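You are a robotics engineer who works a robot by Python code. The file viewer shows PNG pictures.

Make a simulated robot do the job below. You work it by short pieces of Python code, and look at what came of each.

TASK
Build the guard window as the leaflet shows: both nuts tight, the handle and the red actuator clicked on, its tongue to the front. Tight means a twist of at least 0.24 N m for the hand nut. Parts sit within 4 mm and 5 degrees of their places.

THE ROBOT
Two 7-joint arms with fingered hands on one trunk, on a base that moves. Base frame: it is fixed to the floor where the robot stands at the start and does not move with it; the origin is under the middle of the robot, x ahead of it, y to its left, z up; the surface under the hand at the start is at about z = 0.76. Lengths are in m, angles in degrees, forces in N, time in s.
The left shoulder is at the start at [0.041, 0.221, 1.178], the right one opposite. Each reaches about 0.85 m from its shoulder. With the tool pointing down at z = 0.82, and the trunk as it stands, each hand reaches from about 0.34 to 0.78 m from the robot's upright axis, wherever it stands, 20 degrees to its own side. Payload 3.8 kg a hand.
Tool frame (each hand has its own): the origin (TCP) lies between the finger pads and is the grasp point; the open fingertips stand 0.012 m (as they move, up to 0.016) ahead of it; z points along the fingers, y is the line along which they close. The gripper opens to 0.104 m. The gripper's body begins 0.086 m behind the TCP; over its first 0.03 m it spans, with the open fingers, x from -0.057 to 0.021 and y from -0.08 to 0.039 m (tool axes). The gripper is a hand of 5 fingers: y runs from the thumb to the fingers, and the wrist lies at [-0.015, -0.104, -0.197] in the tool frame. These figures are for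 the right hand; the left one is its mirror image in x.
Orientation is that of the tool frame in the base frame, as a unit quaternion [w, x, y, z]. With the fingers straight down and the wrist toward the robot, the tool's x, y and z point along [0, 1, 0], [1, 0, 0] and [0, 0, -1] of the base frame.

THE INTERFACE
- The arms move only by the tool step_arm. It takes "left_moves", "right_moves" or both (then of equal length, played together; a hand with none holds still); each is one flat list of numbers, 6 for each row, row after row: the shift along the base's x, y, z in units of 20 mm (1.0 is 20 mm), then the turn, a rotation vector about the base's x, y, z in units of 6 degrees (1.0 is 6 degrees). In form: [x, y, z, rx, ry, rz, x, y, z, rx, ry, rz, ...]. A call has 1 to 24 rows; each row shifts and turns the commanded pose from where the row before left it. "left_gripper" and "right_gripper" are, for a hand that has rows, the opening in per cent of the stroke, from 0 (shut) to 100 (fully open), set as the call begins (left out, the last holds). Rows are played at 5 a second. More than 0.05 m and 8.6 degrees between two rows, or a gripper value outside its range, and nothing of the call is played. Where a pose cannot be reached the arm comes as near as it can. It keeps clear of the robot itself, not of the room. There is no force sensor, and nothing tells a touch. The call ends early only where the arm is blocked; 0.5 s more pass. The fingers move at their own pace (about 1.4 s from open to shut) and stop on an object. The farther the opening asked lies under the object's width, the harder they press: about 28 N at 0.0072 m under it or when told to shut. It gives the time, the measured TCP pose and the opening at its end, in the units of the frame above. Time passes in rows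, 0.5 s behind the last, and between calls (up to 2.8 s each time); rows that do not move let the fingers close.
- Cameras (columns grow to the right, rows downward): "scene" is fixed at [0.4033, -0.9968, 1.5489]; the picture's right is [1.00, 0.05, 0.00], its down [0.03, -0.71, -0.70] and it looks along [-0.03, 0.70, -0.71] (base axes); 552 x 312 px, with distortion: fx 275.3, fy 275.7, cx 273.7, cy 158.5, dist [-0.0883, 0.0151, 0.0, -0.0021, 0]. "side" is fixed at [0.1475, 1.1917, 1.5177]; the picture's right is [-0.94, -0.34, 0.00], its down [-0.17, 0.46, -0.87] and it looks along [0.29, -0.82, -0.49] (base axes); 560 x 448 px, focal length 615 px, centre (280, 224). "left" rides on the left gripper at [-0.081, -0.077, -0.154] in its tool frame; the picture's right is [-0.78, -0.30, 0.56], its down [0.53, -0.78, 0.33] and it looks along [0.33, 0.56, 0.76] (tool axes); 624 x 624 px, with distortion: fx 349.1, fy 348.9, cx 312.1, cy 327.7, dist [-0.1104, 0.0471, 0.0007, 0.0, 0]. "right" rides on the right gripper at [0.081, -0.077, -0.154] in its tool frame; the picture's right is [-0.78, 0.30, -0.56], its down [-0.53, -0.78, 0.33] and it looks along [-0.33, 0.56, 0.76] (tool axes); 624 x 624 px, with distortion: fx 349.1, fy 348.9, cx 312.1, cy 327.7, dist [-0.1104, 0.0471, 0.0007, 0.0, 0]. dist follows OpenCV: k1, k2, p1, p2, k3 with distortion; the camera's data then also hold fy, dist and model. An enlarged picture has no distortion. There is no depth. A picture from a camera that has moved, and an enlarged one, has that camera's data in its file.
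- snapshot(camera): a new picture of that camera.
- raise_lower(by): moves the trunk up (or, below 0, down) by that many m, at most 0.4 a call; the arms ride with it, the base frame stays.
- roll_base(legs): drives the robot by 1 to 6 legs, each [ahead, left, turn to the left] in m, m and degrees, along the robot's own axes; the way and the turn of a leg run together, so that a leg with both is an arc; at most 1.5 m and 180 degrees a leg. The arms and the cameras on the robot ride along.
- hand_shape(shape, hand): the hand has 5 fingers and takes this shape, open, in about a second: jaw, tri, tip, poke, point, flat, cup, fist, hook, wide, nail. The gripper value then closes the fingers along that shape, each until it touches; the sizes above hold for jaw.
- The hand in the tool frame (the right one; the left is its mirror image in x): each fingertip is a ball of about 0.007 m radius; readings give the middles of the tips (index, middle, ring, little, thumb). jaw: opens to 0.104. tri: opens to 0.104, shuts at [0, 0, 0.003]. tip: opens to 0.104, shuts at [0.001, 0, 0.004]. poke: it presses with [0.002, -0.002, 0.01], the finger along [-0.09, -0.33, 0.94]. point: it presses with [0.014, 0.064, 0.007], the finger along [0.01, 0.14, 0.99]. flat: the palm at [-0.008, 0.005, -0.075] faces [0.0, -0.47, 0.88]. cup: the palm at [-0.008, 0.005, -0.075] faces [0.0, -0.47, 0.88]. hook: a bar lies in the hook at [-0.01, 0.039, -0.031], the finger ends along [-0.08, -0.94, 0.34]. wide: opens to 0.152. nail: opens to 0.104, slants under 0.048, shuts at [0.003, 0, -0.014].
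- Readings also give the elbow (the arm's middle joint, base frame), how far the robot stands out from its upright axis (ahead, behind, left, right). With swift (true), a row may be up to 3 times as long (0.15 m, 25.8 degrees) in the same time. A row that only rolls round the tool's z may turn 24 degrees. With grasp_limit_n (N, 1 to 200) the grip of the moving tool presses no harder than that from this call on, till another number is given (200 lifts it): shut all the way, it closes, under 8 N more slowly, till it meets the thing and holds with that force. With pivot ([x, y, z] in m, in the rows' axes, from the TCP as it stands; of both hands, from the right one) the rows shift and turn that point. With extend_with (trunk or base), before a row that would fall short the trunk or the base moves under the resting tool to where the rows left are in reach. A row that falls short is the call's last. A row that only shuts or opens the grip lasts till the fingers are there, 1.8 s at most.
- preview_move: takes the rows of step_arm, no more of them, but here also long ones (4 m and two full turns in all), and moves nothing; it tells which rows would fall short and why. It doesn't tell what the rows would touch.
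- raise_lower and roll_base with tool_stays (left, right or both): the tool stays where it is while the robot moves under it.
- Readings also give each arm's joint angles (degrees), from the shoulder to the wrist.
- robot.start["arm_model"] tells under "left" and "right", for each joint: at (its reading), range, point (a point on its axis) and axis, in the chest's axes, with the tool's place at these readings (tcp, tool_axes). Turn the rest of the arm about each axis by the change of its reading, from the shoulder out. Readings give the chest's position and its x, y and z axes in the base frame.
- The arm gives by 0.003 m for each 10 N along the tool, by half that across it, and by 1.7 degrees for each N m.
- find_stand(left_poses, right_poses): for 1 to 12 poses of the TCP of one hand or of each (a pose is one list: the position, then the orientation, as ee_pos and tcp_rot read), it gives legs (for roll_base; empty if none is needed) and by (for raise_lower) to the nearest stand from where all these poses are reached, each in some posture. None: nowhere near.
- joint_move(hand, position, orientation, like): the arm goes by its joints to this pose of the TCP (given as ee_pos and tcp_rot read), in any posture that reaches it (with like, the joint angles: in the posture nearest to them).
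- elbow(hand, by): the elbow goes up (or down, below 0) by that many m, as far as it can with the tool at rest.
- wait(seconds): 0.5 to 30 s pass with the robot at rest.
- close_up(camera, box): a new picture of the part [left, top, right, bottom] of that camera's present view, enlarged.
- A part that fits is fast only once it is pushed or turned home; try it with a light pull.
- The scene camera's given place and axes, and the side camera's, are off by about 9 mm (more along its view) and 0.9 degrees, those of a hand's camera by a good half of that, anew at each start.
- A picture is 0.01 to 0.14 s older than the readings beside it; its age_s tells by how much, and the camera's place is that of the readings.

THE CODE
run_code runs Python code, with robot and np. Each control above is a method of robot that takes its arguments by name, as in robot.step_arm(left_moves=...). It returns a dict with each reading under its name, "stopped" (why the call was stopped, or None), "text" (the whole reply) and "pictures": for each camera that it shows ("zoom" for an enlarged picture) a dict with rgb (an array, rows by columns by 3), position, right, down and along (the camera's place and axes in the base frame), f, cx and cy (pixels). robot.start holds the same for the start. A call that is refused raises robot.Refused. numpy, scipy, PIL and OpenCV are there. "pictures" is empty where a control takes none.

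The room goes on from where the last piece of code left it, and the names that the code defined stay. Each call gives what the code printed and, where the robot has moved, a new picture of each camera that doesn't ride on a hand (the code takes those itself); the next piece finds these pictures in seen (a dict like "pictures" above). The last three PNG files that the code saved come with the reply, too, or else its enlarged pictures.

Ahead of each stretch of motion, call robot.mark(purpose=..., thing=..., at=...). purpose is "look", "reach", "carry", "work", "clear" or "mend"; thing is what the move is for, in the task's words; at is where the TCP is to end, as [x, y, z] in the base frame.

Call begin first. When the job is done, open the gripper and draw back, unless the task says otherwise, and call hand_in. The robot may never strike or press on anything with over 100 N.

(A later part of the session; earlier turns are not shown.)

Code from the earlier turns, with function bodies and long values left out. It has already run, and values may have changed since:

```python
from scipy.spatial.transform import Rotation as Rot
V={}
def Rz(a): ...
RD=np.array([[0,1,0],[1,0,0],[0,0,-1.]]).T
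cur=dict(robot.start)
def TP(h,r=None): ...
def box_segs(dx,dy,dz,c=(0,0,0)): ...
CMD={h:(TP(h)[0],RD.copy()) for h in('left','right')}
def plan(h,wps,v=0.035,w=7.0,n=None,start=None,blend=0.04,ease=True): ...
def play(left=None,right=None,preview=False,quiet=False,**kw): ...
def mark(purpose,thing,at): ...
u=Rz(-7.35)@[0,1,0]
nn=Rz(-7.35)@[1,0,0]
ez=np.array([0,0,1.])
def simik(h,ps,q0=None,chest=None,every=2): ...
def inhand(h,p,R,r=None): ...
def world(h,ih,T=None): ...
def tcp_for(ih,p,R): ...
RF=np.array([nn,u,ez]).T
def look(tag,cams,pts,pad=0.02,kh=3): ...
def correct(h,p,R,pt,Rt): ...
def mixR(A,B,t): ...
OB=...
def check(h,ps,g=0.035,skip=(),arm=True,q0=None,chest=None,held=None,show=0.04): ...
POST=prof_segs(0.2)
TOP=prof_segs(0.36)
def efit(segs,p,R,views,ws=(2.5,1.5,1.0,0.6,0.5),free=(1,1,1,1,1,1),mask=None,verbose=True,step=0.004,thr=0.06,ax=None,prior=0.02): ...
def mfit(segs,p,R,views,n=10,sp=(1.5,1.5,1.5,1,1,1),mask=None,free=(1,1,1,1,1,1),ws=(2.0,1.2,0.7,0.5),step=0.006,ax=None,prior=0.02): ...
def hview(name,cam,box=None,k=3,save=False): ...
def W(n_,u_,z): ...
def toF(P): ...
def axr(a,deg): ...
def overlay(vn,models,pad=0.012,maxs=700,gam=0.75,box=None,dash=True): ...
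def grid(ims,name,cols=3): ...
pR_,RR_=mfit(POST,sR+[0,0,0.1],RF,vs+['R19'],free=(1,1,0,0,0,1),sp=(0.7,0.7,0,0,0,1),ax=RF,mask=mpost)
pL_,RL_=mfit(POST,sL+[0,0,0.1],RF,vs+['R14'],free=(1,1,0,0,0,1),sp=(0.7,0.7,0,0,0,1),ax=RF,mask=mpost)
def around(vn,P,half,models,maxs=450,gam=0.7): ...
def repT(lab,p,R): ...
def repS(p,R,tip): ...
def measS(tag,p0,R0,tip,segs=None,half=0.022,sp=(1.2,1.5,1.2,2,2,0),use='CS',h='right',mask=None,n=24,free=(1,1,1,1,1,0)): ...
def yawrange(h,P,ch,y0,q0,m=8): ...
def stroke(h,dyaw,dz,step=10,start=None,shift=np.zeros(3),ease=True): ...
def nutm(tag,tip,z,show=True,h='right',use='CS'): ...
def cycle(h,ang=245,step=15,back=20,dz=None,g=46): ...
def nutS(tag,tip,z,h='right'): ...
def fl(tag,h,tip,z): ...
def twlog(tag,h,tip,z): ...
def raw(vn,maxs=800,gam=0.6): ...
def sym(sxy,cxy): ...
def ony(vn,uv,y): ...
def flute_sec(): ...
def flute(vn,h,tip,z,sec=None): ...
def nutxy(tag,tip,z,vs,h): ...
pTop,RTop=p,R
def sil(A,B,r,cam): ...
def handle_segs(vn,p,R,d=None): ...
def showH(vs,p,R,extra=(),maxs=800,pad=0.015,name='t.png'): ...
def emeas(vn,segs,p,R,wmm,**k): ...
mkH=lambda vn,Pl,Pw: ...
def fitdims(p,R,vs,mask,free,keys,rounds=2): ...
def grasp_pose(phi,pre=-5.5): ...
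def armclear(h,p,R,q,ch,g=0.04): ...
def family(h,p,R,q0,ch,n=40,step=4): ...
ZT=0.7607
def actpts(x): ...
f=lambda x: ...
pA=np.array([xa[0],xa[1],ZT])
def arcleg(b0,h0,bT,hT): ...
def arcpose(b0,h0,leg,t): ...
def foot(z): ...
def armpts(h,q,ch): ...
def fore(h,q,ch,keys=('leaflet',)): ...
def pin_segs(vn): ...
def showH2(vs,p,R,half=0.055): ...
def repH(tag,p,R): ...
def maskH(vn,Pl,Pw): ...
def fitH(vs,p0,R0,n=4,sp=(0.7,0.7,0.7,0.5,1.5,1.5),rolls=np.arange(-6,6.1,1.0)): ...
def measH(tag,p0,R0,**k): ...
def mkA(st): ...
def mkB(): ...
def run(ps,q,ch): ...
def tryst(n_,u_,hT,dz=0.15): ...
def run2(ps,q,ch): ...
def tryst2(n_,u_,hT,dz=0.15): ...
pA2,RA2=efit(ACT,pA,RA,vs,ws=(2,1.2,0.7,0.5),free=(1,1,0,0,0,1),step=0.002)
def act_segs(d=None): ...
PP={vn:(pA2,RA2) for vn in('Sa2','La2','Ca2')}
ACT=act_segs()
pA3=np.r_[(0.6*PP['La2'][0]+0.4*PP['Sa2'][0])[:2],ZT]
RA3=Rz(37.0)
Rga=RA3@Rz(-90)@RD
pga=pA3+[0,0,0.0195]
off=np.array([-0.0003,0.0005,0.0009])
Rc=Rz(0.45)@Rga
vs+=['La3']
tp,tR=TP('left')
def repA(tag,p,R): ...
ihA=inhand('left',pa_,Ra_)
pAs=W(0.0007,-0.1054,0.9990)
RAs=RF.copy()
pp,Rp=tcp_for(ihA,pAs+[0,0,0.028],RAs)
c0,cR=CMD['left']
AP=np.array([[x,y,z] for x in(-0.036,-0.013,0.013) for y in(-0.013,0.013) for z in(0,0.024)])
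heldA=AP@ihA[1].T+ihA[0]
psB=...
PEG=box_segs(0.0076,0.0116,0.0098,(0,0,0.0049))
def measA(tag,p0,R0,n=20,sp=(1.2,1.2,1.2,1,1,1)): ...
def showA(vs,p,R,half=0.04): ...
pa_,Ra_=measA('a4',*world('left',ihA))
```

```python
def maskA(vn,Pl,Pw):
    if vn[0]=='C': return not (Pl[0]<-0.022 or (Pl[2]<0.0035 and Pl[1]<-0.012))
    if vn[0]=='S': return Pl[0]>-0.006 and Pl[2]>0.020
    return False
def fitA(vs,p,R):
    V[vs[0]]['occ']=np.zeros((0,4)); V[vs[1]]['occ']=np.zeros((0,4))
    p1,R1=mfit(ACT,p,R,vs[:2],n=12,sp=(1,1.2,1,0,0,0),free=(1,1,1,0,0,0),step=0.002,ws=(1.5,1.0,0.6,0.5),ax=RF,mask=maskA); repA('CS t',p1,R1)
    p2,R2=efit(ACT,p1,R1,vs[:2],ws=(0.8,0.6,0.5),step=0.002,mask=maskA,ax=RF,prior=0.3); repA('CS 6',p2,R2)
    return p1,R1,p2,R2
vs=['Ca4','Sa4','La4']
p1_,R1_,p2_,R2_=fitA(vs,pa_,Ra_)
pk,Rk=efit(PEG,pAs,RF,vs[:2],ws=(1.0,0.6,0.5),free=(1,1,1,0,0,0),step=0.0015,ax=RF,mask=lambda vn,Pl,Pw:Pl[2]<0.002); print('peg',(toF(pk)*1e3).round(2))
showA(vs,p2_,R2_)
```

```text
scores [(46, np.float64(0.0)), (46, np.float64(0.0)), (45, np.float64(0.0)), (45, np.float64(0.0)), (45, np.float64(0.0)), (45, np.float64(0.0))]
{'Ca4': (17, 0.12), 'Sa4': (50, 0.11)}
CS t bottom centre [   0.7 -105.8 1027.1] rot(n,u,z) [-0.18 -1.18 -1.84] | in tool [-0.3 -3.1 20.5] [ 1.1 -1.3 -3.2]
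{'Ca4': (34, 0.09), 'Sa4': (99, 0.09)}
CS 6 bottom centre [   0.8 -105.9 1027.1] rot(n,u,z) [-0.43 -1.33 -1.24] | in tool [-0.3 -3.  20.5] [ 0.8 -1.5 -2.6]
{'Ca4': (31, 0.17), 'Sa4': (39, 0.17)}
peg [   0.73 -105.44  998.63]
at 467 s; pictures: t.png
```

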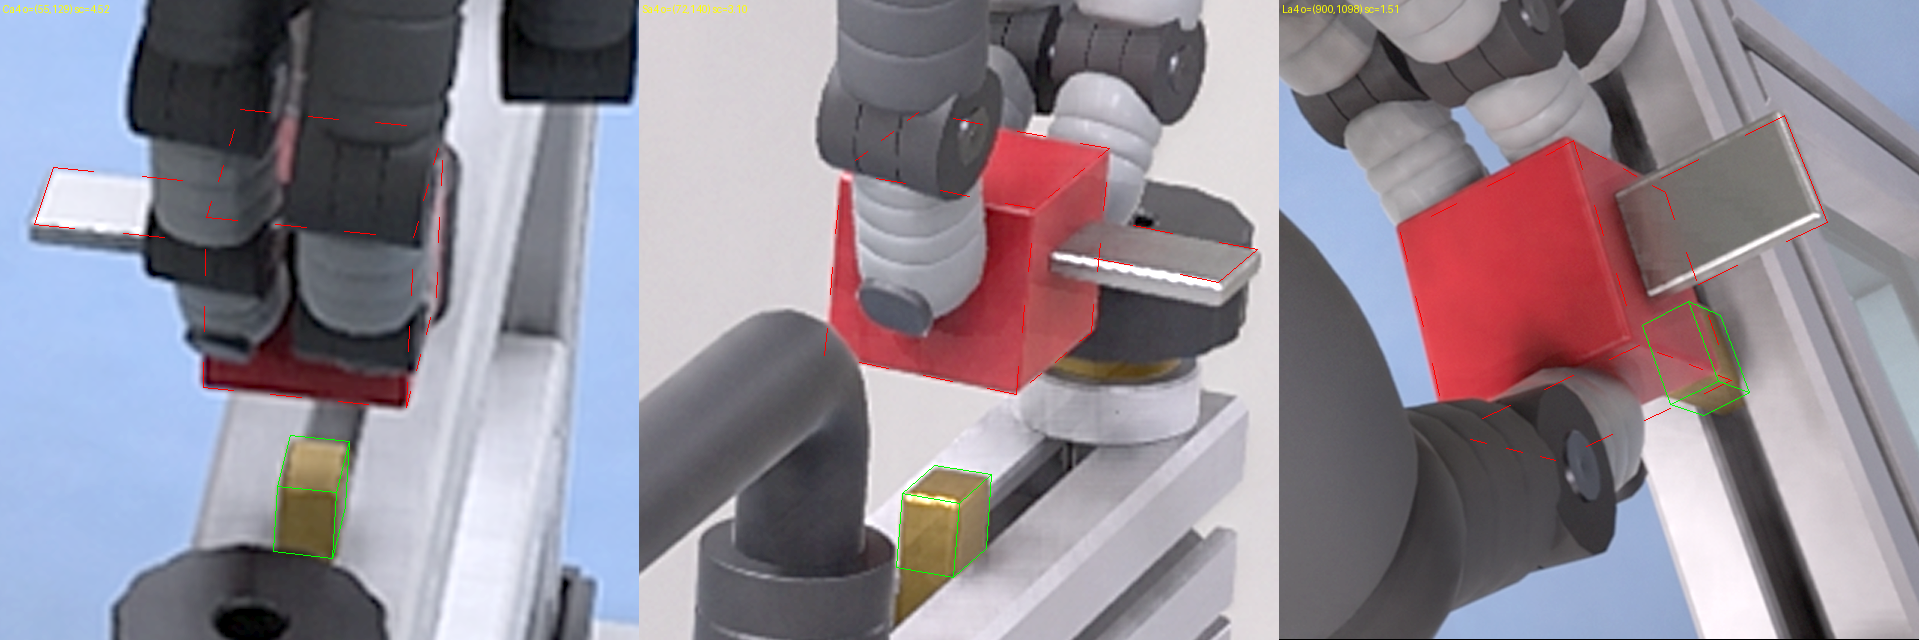

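```python
pAs=W(0.0007,-0.1054,0.9990); RAs=axr(u,0.5)@RF
pa_,Ra_=p2_,mixR(R2_,R1_,0.3)
tgt=correct('left',pa_,Ra_,pAs+[0,0,0.012],RAs)
r=play(left=plan('left',[tgt],n=3)); print(cur['left_fingertips'])
def measA(tag,p0,R0):
    vs=look(tag,['scene','side'],[p0+u*s*0.08+ez*z+nn*t for s in(-1,1) for z in(-0.05,0.06) for t in(-0.04,0.02)],0.015); hview('L'+tag,'left',[-30,-30,654,654],k=3); vs=vs+['L'+tag]
    p,R=mfit(ACT,p0,R0,vs[1:],n=12,sp=(1,1,1,0.7,0.7,0.7),step=0.002,ws=(1.5,1.0,0.6,0.5),ax=RF); repA('SL',p,R)
    p1,R1,p2,R2=fitA(vs,p,R); showA(vs,p2,R2); return p2,mixR(R2,R1,0.4)
def maskA(vn,Pl,Pw):
    if vn[0]=='C': return not (Pl[0]<-0.022 or (Pl[2]<0.0035 and Pl[1]<-0.012))
    if vn[0]=='S': return (Pl[0]>-0.006 and Pl[2]>0.020) or Pl[0]>0.002
    return False
pa_,Ra_=measA('a5',pAs+[0,0,0.012],RAs)
```

```text
t 467.8 3 rows
left [ 0.4353 -0.167   1.0301] err mm [ 1.5 -0.1 -0.9] deg [-0.53  0.06 -0.64] w 0.0181 elbow [0.254, 0.1908, 1.2798] q [80.3, -8.2, -94.8, 48.8, 115.0, -54.5, -50.8]
[[-0.0092, 0.0143, 0.0038], [0.0087, 0.0149, 0.0044], [0.0254, -0.0043, -0.0649], [0.0368, -0.0057, -0.0709], [0.0, -0.0211, 0.0024]]
scores [(82, np.float64(0.0)), (82, np.float64(1.0)), (81, np.float64(0.0)), (81, np.float64(0.0)), (81, np.float64(0.0)), (81, np.float64(0.0))]
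{'Sa5': (44, 0.23), 'La5': (46, 0.07)}
SL bottom centre [   0.8 -104.9 1010.8] rot(n,u,z) [0.18 1.58 1.24] | in tool [-1.7 -3.4 19.3] [ 1.7 -0.3 -1.5]
scores [(40, np.float64(0.0)), (40, np.float64(0.0)), (40, np.float64(0.0)), (40, np.float64(0.0)), (40, np.float64(0.0)), (40, np.float64(0.0))]
{'Ca5': (17, 0.09), 'Sa5': (42, 0.07)}
CS t bottom centre [   0.3 -105.6 1010.6] rot(n,u,z) [0.18 1.58 1.24] | in tool [-2.1 -2.7 19.5] [ 1.7 -0.3 -1.5]
{'Ca5': (34, 0.18), 'Sa5': (85, 0.09)}
CS 6 bottom centre [   0.5 -105.8 1010.6] rot(n,u,z) [-0.09  1.34  1.41] | in tool [-2.  -2.5 19.5] [ 1.4 -0.5 -1.3]
at 468 s; pictures: scene, side, t.png
```

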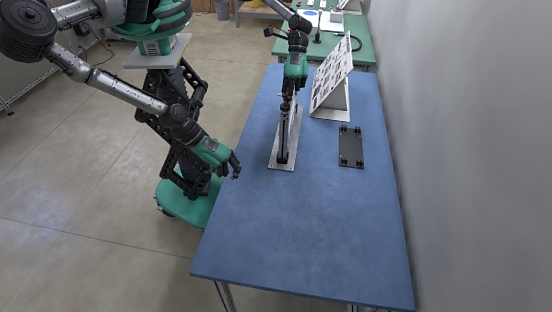

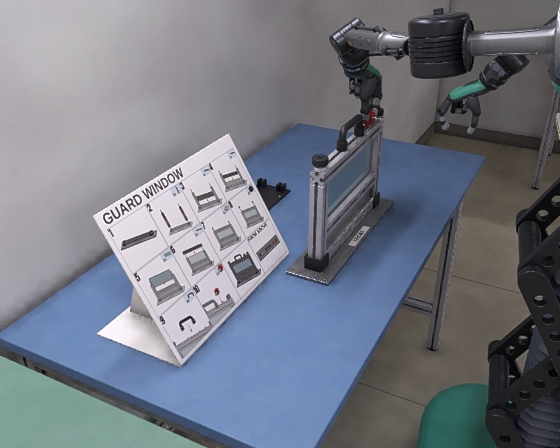

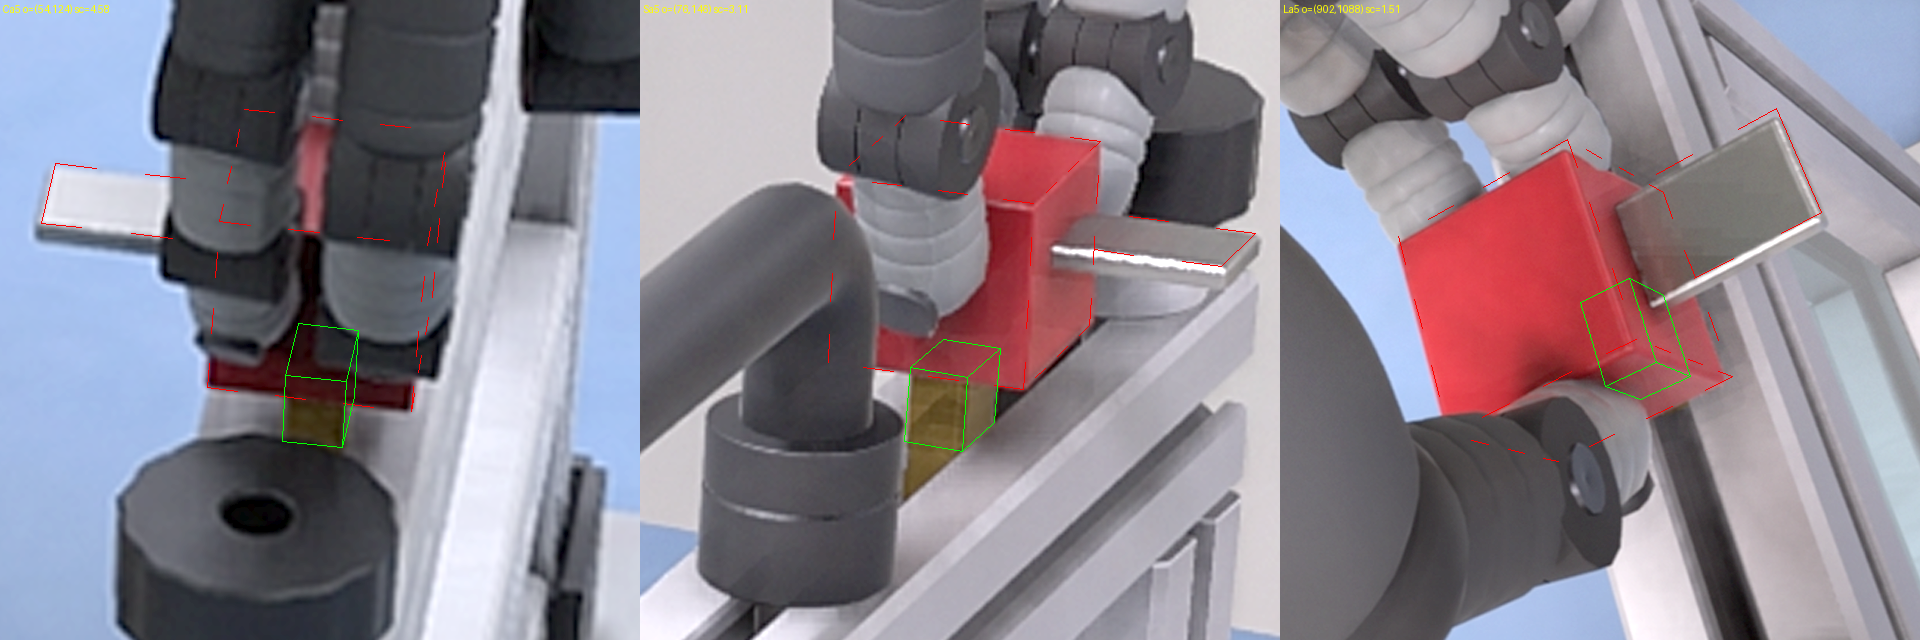

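```python
t1=correct('left',pa_,Ra_,pAs+[0,0,0.0105],mixR(Ra_,RAs,0.75))
r=play(left=[t1,(t1[0]-[0,0,0.0035],t1[1]),(t1[0]-[0,0,0.007],t1[1])]); print(cur['left_fingertips'])
pa_,Ra_=measA('a6',pAs+[0,0,0.004],RAs)
```

```text
t 468.6 3 rows
left [ 0.4344 -0.167   1.022 ] err mm [ 0.6 -0.5 -0.9] deg [-0.11  0.28 -0.67] w 0.0165 elbow [0.2554, 0.1857, 1.2772] q [79.3, -8.8, -94.7, 47.7, 114.7, -54.5, -52.7]
[[-0.0083, 0.0134, 0.0049], [0.009, 0.0137, 0.0027], [0.0254, -0.0043, -0.0649], [0.0368, -0.0052, -0.0712], [-0.0005, -0.0192, 0.0032]]
scores [(84, np.float64(0.0)), (83, np.float64(0.5)), (81, np.float64(0.4)), (80, np.float64(0.6)), (80, np.float64(0.4)), (80, np.float64(0.4))]
{'Sa6': (46, 0.17), 'La6': (45, 0.08)}
SL bottom centre [   1.2 -105.6 1002.5] rot(n,u,z) [ 0.83 -0.23  1.28] | in tool [-0.6 -2.6 19.5] [ 1.9 -1.7 -0.4]
scores [(38, np.float64(0.0)), (38, np.float64(0.0)), (38, np.float64(0.0)), (38, np.float64(0.0)), (38, np.float64(0.0)), (38, np.float64(0.0))]
{'Ca6': (14, 0.14), 'Sa6': (43, 0.12)}
CS t bottom centre [   0.6 -105.2 1002.7] rot(n,u,z) [ 0.83 -0.23  1.28] | in tool [-1.1 -3.1 19.3] [ 1.9 -1.7 -0.4]
{'Ca6': (31, 0.17), 'Sa6': (86, 0.07)}
CS 6 bottom centre [   0.6 -105.1 1002.6] rot(n,u,z) [0.95 0.02 1.48] | in tool [-1.1 -3.2 19.3] [ 2.1 -1.4 -0.2]
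at 469 s; pictures: scene, side, t.png
```

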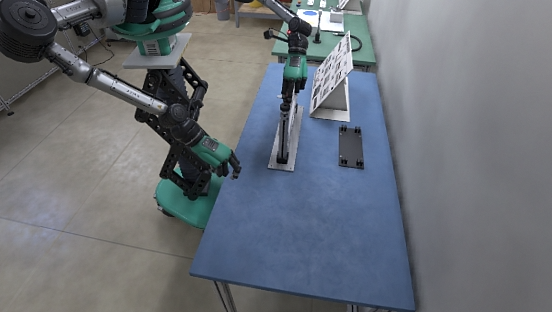

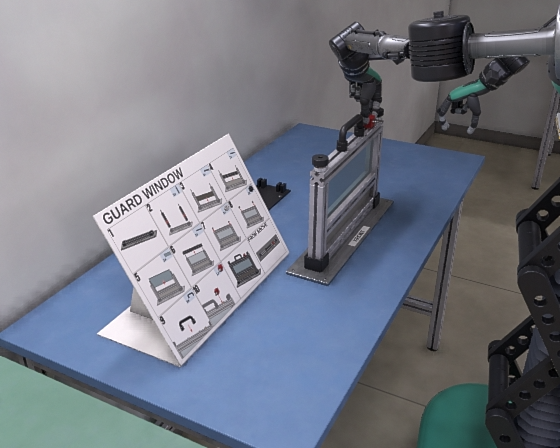

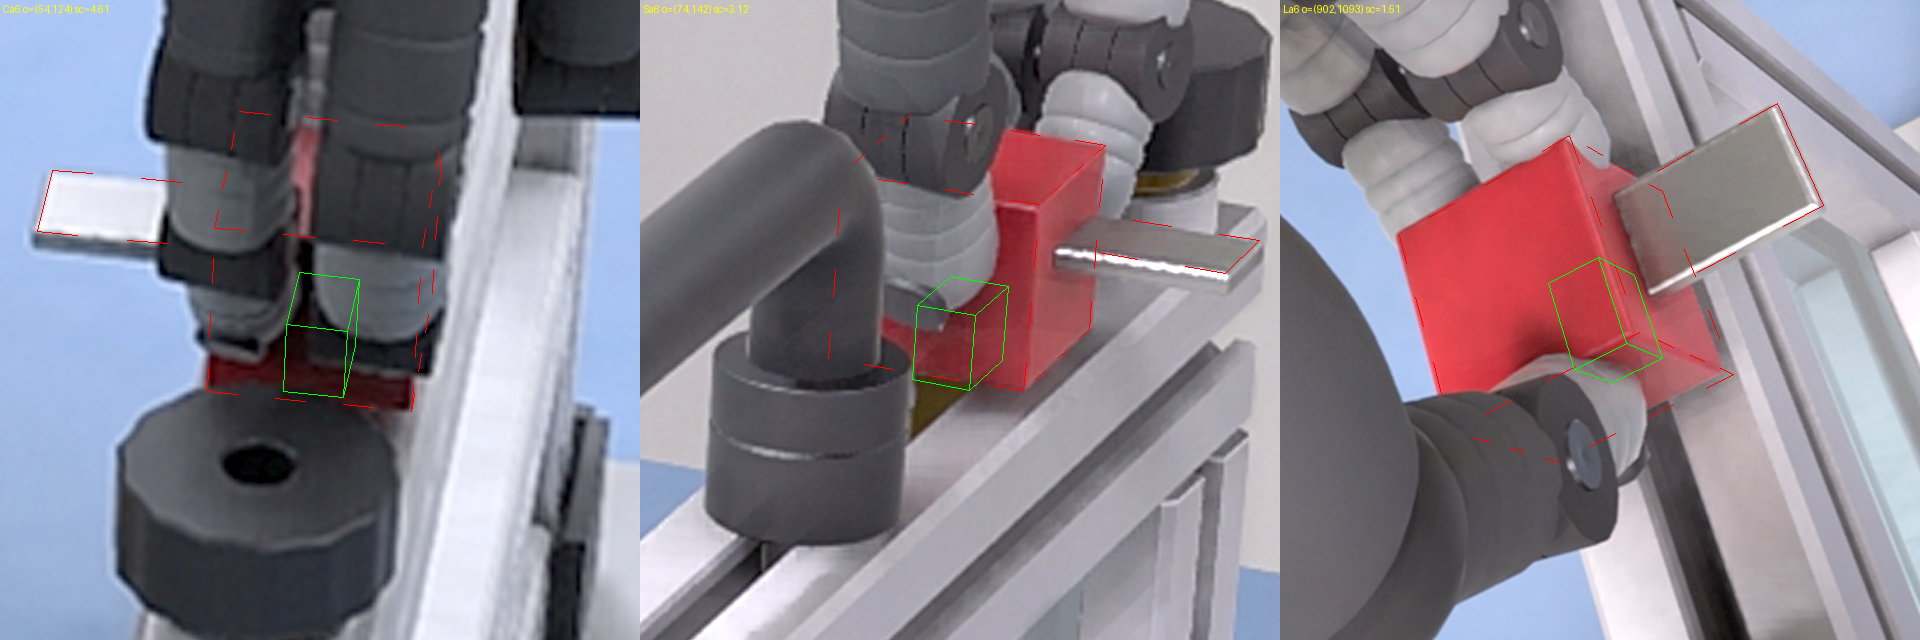

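```python
c0,cR=CMD['left']; cR=Rz(-1.0)@axr(nn,-0.5)@cR; cS=c0-[0,0,0.0035]   # command at which it would just be seated
mark('work','red actuator',cS)
r=play(left=[(c0-[0,0,z],cR) for z in(0.0035,0.007,0.0105)],grasp_limit_n=24); print(cur['left_fingertips'])
pa_,Ra_=measA('a7',pAs+[0,0,0.0005],RAs)
```

```text
t 469.5 3 rows
left [ 0.4342 -0.1666  1.0173] err mm [ 0.4 -0.1  4.9] deg [-0.55  0.13 -0.58] w 0.0145 elbow [0.254, 0.1809, 1.2703] q [78.1, -9.3, -93.8, 46.1, 114.8, -54.9, -55.2]
[[-0.0081, 0.0131, 0.0039], [0.0096, 0.0121, 0.0045], [0.0254, -0.0043, -0.0649], [0.0368, -0.0052, -0.0712], [-0.0011, -0.0171, 0.0034]]
scores [(86, np.float64(0.0)), (86, np.float64(0.1)), (85, np.float64(0.1)), (84, np.float64(0.4)), (83, np.float64(0.3)), (79, np.float64(0.7))]
{'Sa7': (46, 0.15), 'La7': (43, 0.07)}
SL bottom centre [   0.9 -107.   998. ] rot(n,u,z) [0.6  1.18 1.48] | in tool [-0.7 -1.1 19.3] [ 2.6 -0.1  0.7]
scores [(38, np.float64(0.0)), (38, np.float64(0.0)), (37, np.float64(0.0)), (37, np.float64(0.0)), (37, np.float64(0.0)), (37, np.float64(0.0))]
{'Ca7': (15, 0.2), 'Sa7': (43, 0.14)}
CS t bottom centre [   0.5 -105.8  998.4] rot(n,u,z) [0.6  1.18 1.48] | in tool [-1.1 -2.3 18.8] [ 2.6 -0.1  0.7]
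{'Ca7': (30, 0.2), 'Sa7': (85, 0.07)}
CS 6 bottom centre [   0.4 -105.7  998.5] rot(n,u,z) [1.26 0.88 1.11] | in tool [-1.2 -2.4 18.7] [ 3.3 -0.4  0.4]
at 470 s; pictures: scene, side, t.png
```

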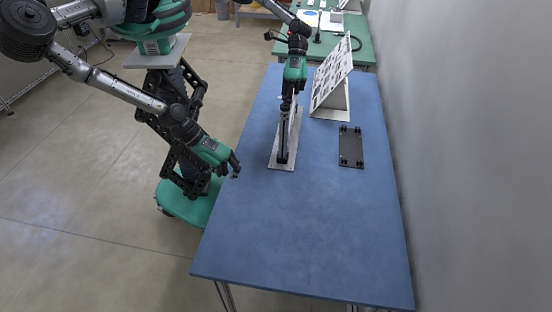

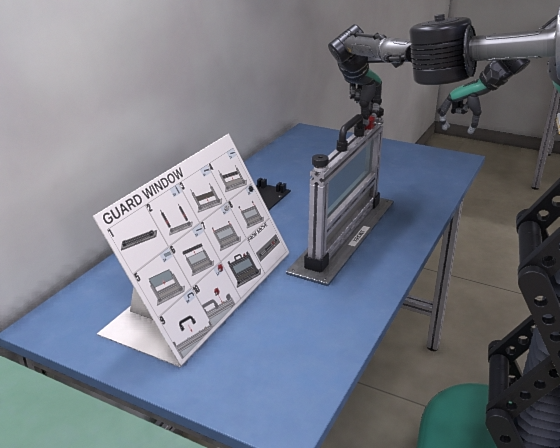

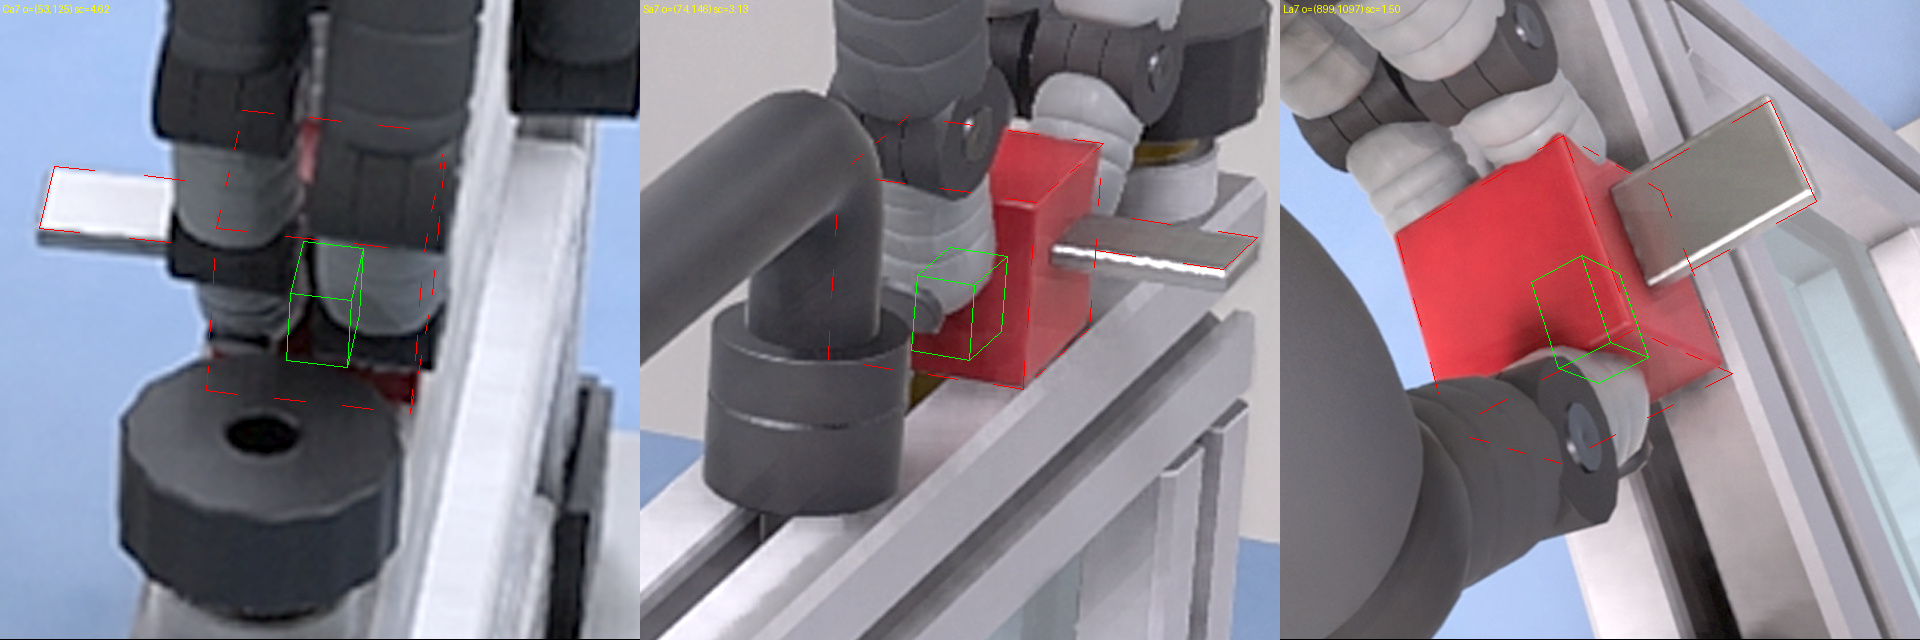

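```python
r=play(left=[(cS-[0,0,0.003],cR),(cS,cR),(cS+[0,0,0.002],cR)]); print(cur['left_fingertips'])
pa_,Ra_=measA('a8',pAs+[0,0,0.0005],RAs)
```

```text
t 470.5 3 rows
left [ 0.4339 -0.1675  1.0194] err mm [ 0.1 -1.  -2. ] deg [-0.2   0.12 -0.47] w 0.0139 elbow [0.2544, 0.1852, 1.2721] q [78.4, -9.0, -93.7, 46.7, 114.4, -55.2, -54.6]
[[-0.0081, 0.0131, 0.0039], [0.0096, 0.0121, 0.0045], [0.0254, -0.0043, -0.0649], [0.0368, -0.0052, -0.0712], [0.0003, -0.0176, 0.0033]]
scores [(71, np.float64(0.0)), (69, np.float64(0.4)), (65, np.float64(2.1)), (65, np.float64(0.1)), (63, np.float64(2.2)), (62, np.float64(1.4))]
{'Sa8': (42, 0.19), 'La8': (42, 0.08)}
SL bottom centre [   2.4 -104.3  998.9] rot(n,u,z) [1.54 1.36 1.45] | in tool [ 1.  -4.7 20.3] [3.2 0.1 0.6]
scores [(37, np.float64(0.0)), (37, np.float64(0.0)), (37, np.float64(0.1)), (37, np.float64(0.1)), (37, np.float64(0.1)), (37, np.float64(0.1))]
{'Ca8': (14, 0.24), 'Sa8': (43, 0.13)}
CS t bottom centre [   1.  -105.5  998.5] rot(n,u,z) [1.54 1.36 1.45] | in tool [-0.4 -3.5 20.8] [3.2 0.1 0.6]
{'Ca8': (31, 0.19), 'Sa8': (83, 0.07)}
CS 6 bottom centre [   1.  -105.5  998.6] rot(n,u,z) [1.37 1.02 1.25] | in tool [-0.4 -3.5 20.7] [ 3.1 -0.3  0.4]
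at 470 s; pictures: scene, side, t.png
```

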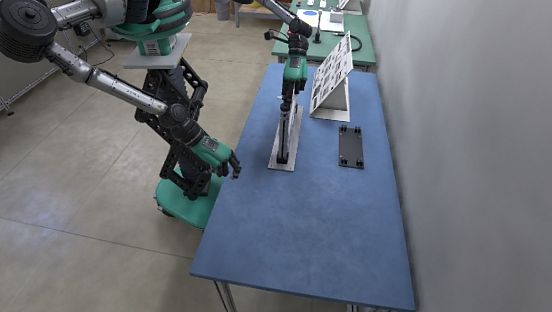

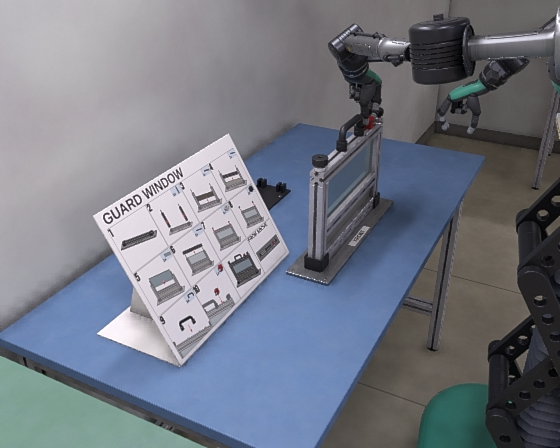

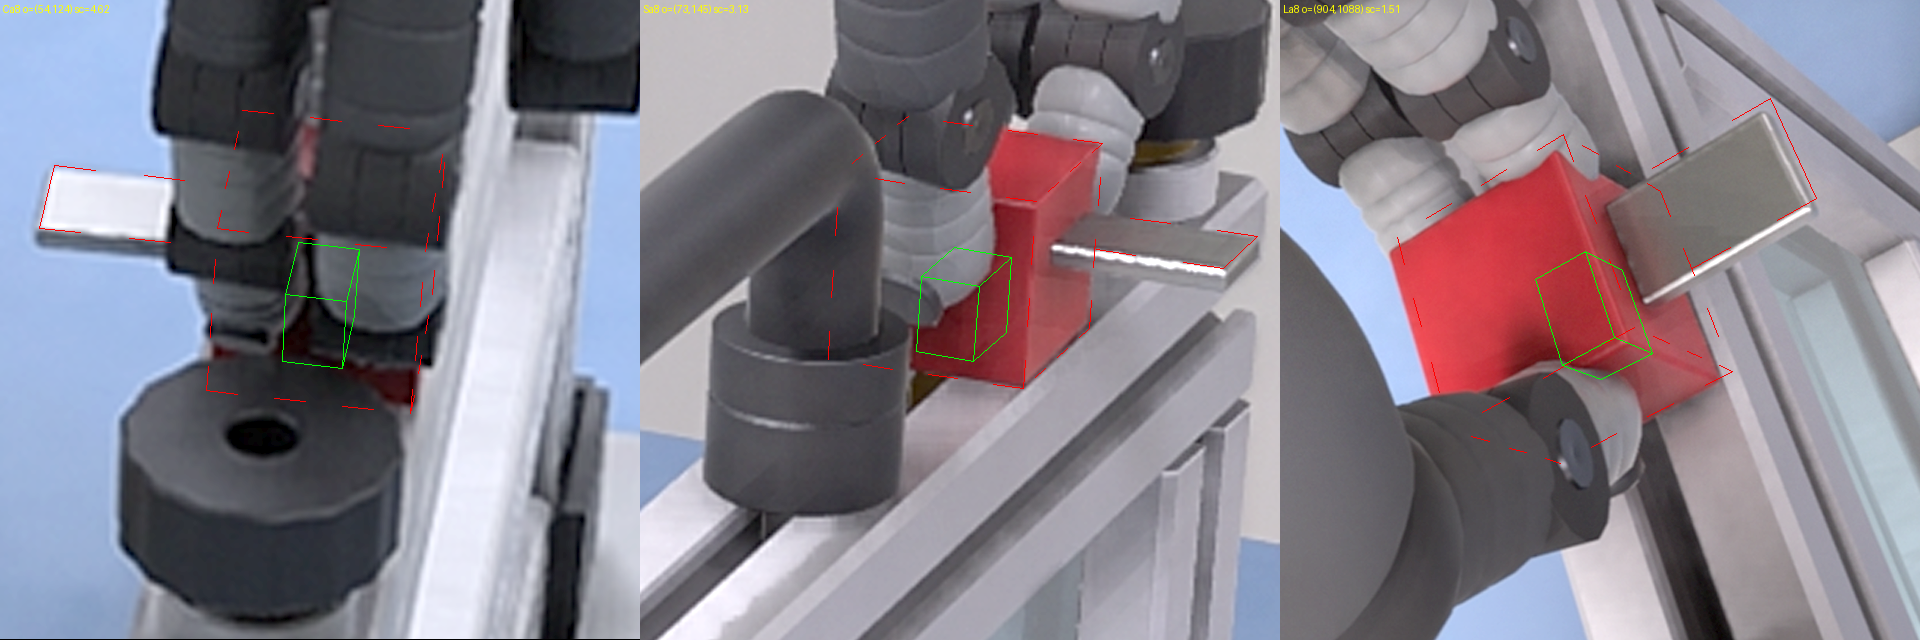

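```python
r=play(left=[(cS+[0,0,0.0038],cR)]); print(cur['left_fingertips'])
pa_,Ra_=measA('a9',pAs+[0,0,0.0005],Ra_)
```

```text
t 470.8 1 rows
left [ 0.4343 -0.1675  1.0197] err mm [ 0.5 -1.  -3.5] deg [-0.2   0.12 -0.47] w 0.0139 elbow [0.2544, 0.1852, 1.2721] q [78.4, -9.0, -93.7, 46.7, 114.4, -55.2, -54.5]
[[-0.0081, 0.0131, 0.0039], [0.0096, 0.0121, 0.0045], [0.0254, -0.0043, -0.0649], [0.0368, -0.0052, -0.0712], [0.0003, -0.0176, 0.0033]]
scores [(78, np.float64(0.0)), (76, np.float64(0.3)), (68, np.float64(0.9)), (64, np.float64(1.1)), (63, np.float64(0.9)), (48, np.float64(1.7))]
{'Sa9': (43, 0.19), 'La9': (39, 0.12)}
SL bottom centre [   3.2 -108.1  998.1] rot(n,u,z) [0.35 0.58 1.38] | in tool [ 1.4 -0.8 21.5] [ 2.  -0.7  0.5]
scores [(37, np.float64(0.0)), (37, np.float64(0.0)), (37, np.float64(0.0)), (36, np.float64(0.3)), (35, np.float64(2.7)), (35, np.float64(2.7))]
{'Ca9': (15, 0.14), 'Sa9': (43, 0.16)}
CS t bottom centre [   2.  -105.8  999.1] rot(n,u,z) [0.35 0.58 1.38] | in tool [ 0.2 -3.1 20.5] [ 2.  -0.7  0.5]
{'Ca9': (31, 0.22), 'Sa9': (88, 0.11)}
CS 6 bottom centre [   2.  -105.   999.2] rot(n,u,z) [0.92 0.28 2.27] | in tool [ 0.3 -3.9 20.4] [ 2.6 -1.   1.4]
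at 471 s; pictures: scene, side, t.png
```

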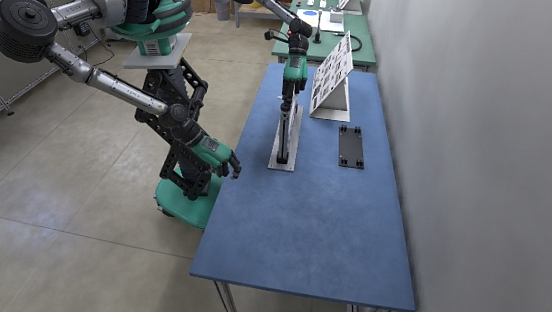

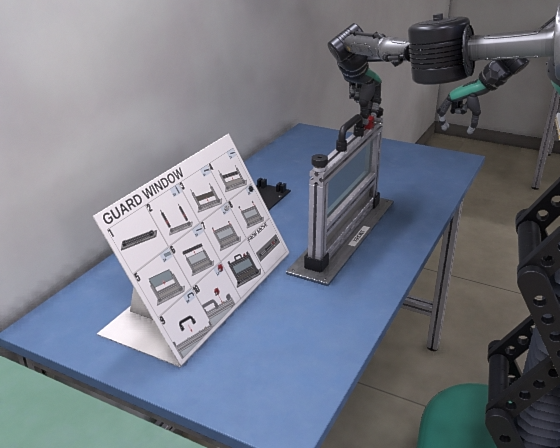

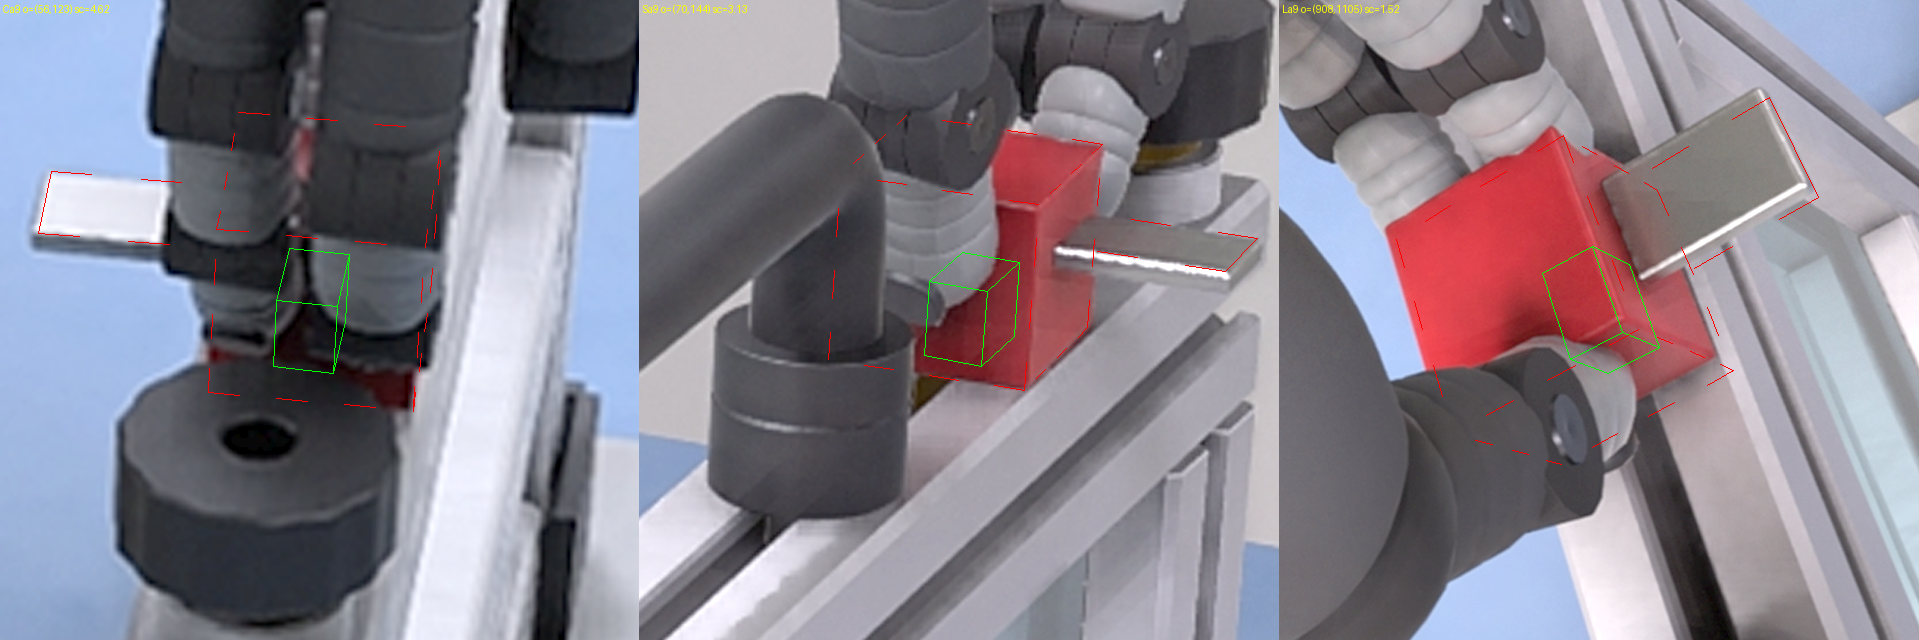

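```python
for tag in('a6','a7','a8','a9'):
    # nut and handle foot beside the block, in the same pictures
    vs=['C'+tag,'S'+tag]
    pk,Rk=efit(handle_segs,W(0.0004,-0.0004,0.9993),RF,vs[1:],ws=(2,1.2,0.7,0.5),free=(1,0,1,0,0,0),step=0.002,ax=RF,mask=lambda vn,Pl,Pw:Pl[1]>-0.03,verbose=False)
    print(tag,'handle right foot',(toF(pk)*1e3).round(2))
vs=look('a9b',['scene','side'],[W(0,0.19,1.03),W(0,-0.19,1.03),W(0,0.19,0.76),W(0,-0.19,0.76)],0.03)
pT2,RT2=efit(TOP,pTop,RTop,vs,ws=(2.5,1.5,1.0,0.6,0.5),ax=RF); repT('top',pT2,RT2)
```

```text
a6 handle right foot [  0.32  -0.4  999.24]
a7 handle right foot [  0.34  -0.4  999.28]
a8 handle right foot [  0.87  -0.4  999.3 ]
a9 handle right foot [  1.45  -0.4  999.42]
{'Ca9b': (89, 0.33), 'Sa9b': (575, 0.18)}
top centre [  1.3  -0.3 984. ] rot [-0.02  0.26  0.12] | holes bottom: R [   1.7 -165.3  969. ] L [  0.8 164.7 968.9]
at 471 s; pictures: 4217_zoom.png, 4218_zoom.png, 4219_zoom.png
```

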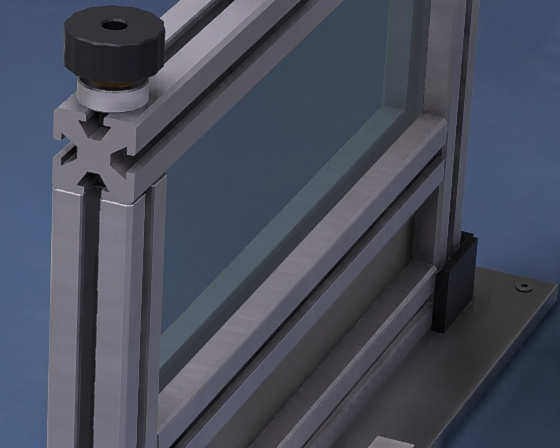

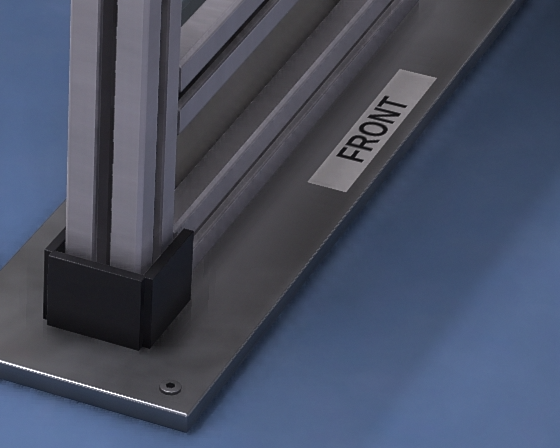

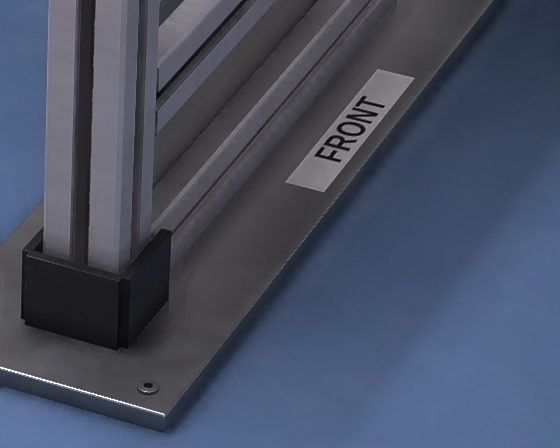

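```python
cN=cS-[0,0,0.0003]; cU=cN+u*0.002
Pe=W(-0.19,0.02,1.12); Re=Rz(-65)@RD
ps=plan('left',[(cU+[0,0,0.085],cR,0.035),(Pe,Re)],start=(cU,cR),v=0.03)
check('left',ps[2:],g=0.023,show=0.05,skip=('act',)); simik('left',ps,every=3)
mark('clear','red actuator',Pe)
r=play(left=[(cN,cR)],quiet=True)
r=play(left=[(cN,cR),(cU,cR)]+ps[:3],left_gripper=30,grasp_limit_n=200,quiet=True); print(TP('left')[0],cur['left_gripper_width'])
r=play(left=ps[3:],left_gripper=70)
vs=look('f',['scene','side'],[W(n_,u_,z_) for n_ in(-0.05,0.05) for u_ in(-0.22,0.22) for z_ in(0.76,1.06)],0.02); hview('Lf','left',[-30,-30,654,654],k=3)
grid([raw(v) for v in vs+['Lf']],'t.png',3)
```

```text
clear: {'handle': (31, 0, 'hand24')} | q_end [ 112.   34. -112.  133.   72.  -40.   42.] min margin 11 err 0.0
0 [ 0.434 -0.165  1.034] [ 80.  -7. -94.  50. 114. -55. -52.] err 0.0 elbow [0.258 0.193 1.28 ] wrist [ 0.464 -0.058  1.228]
3 [ 0.415 -0.148  1.105] [ 89.   2. -94.  68. 113. -54. -37.] err 0.0 elbow [0.267 0.239 1.323] wrist [ 0.439 -0.041  1.3  ]
6 [ 0.353 -0.095  1.112] [  99.   18. -102.   99.  101.  -41.   -6.] err 0.0 elbow [0.256 0.322 1.367] wrist [0.354 0.013 1.307]
9 [ 0.29  -0.042  1.117] [ 109.   29. -110.  123.   82.  -37.   27.] err 0.0 elbow [0.227 0.375 1.41 ] wrist [0.27  0.063 1.314]
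11 [ 0.26  -0.016  1.12 ] [ 112.   34. -111.  133.   72.  -40.   42.] err 0.0 elbow [0.211 0.398 1.418] wrist [0.229 0.085 1.317]
[ 0.4315 -0.1635  1.0881] 0.0314
t 476.0 9 rows
left [ 0.2608 -0.0168  1.1192] err mm [ 0.9 -1.  -0.8] deg [-0.56 -0.12 -0.51] w 0.0731 elbow [0.2091, 0.4022, 1.3992] q [109.0, 35.1, -108.7, 132.8, 72.4, -42.0, 39.3]
Traceback (most recent call last):
  File "code259", line 10, in <module>
    grid([raw(v) for v in vs+['Lf']],'t.png',3)
          ~~~^^^
  File "code184", line 5, in raw
    def raw(vn,maxs=800,gam=0.6): return overlay(vn,[(DOT,HP,np.eye(3))],box=[0,0]+list(V[vn]['rgb'].shape[1::-1]),maxs=maxs,gam=gam)
                                         ~~~~~~~^^^^^^^^^^^^^^^^^^^^^^^^^^^^^^^^^^^^^^^^^^^^^^^^^^^^^^^^^^^^^^^^^^^^^^^^^^^^^^^^^^^^^
  File "code59", line 10, in overlay
    if (P-cp)@cR[:,2]>0.03: uv.append(proj(vn,P))
       ^^^^^^^^^^^^^^^^^^^
ValueError: The truth value of an array with more than one element is ambiguous. Use a.any() or a.all()
at 476 s; pictures: scene, side, 4249_zoom.png, 4250_zoom.png, 4251_zoom.png
```

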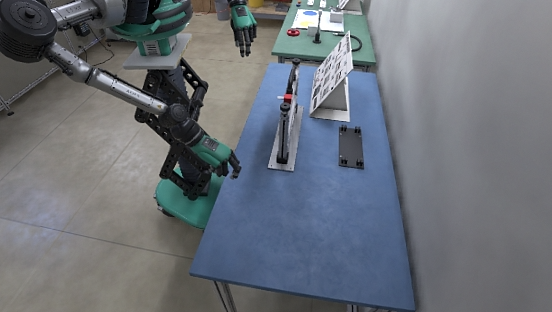

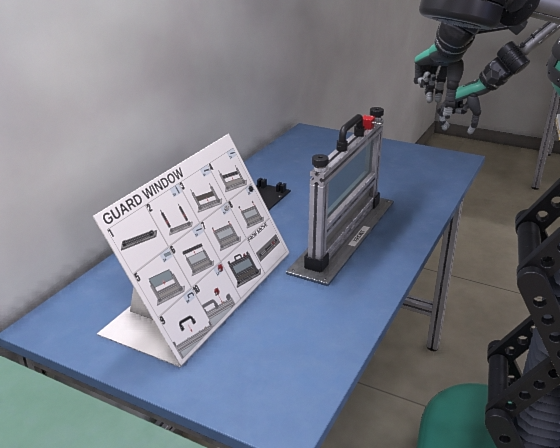

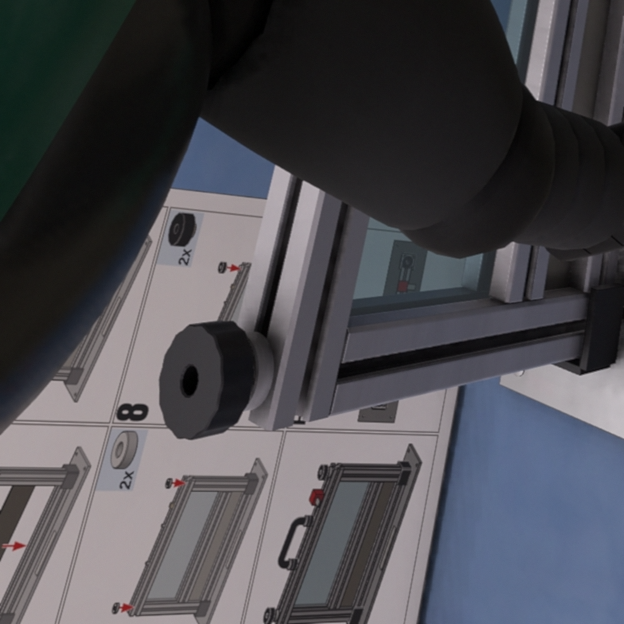

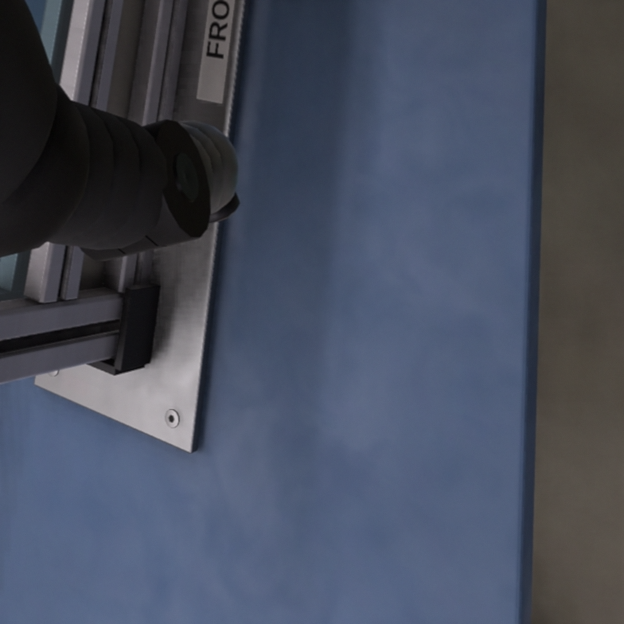

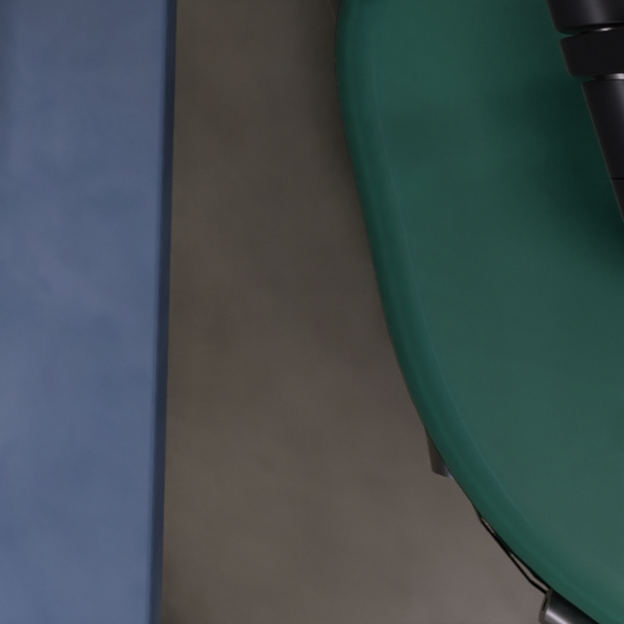

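```python
HP=W(0,0,0.9)
vs=['Cf','Sf']
for vn in vs: V[vn]['occ']=np.zeros((0,4))
pT2,RT2=efit(TOP,pTop,RTop,vs,ws=(2.0,1.0,0.6,0.5),ax=RF); repT('top',pT2,RT2)
p,R=efit(handle_segs,W(0.0004,-0.0004,0.9993),RF,vs,ws=(1.5,1.0,0.6,0.5),step=0.002,ax=RF); repH('handle',p,R)
pA_,RA_=mfit(ACT,pAs,RF,vs,n=16,sp=(0.7,1,0.7,0.7,0.7,1),step=0.002,ws=(1.5,1.0,0.6,0.5),ax=RF,mask=lambda vn,Pl,Pw:(vn[0]=='S' and Pl[0]>0.003 and Pl[2]<0.02) or (vn[0]=='C' and Pl[2]<0.006 and Pl[1]<0)); repA('actuator',pA_,RA_)
for nm,pp_,RR_ in(('postL',pL_,RL_),('postR',pR_,RR_)):
    p1,R1=efit(POST,pp_,RR_,vs,ws=(2.0,1.0,0.6,0.5),ax=RF,verbose=False); print(nm,(toF(p1)*1e3).round(1),'moved',((p1-pp_)*1e3).round(1),'tilt',np.degrees(np.arccos(abs(R1[2,2]))).round(2))
grid([raw(v,maxs=900) for v in vs],'t.png',2)
grid([around(vn,W(0,-0.11,1.015),0.06,[(ACT,pA_,RA_),(handle_segs(vn,p,R),p,R)],maxs=700) for vn in vs],'a.png',2)
hview('Sall','side',[30,100,420,400],k=2); c,Rb_,Hh=OB['leaflet']
grid([overlay('Sall',[(box_segs(*(2*Hh)),c,Rb_)],box=[0,0,780,600],maxs=780)],'b.png')
```

```text
{'Cf': (423, 0.39), 'Sf': (589, 0.18)}
top centre [  0.5  -0.5 983.7] rot [0.04 0.1  0.14] | holes bottom: R [   0.9 -165.5  968.6] L [ -0.  164.5 968.8]
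{'Cf': (171, 0.19), 'Sf': (182, 0.17)}
handle feet centre [  0.5  -0.5 999.4] rot(n,u,z) [ 0.16  0.66 -0.3 ] bar in tool [151.2 116.1  76.6] | feet R [  0.2 -50.5 999.3] L [  0.7  49.5 999.6]
scores [(68, np.float64(0.0)), (68, np.float64(0.0)), (68, np.float64(0.0)), (68, np.float64(0.0)), (68, np.float64(0.0)), (68, np.float64(0.0))]
{'Cf': (45, 0.1), 'Sf': (56, 0.1)}
actuator bottom centre [   0.7 -105.3  998.9] rot(n,u,z) [0.97 0.09 2.57] | in tool [ 96.  204.4 122.1] [  1.5  -0.2 -29.2]
postL [ -0.2 165.7 869.3] moved [0.  0.5 0.5] tilt 0.26
postR [  -0.  -164.3  868.5] moved [-0.   1.7 -0.2] tilt 0.96
at 476 s; pictures: t.png, a.png, b.png
```

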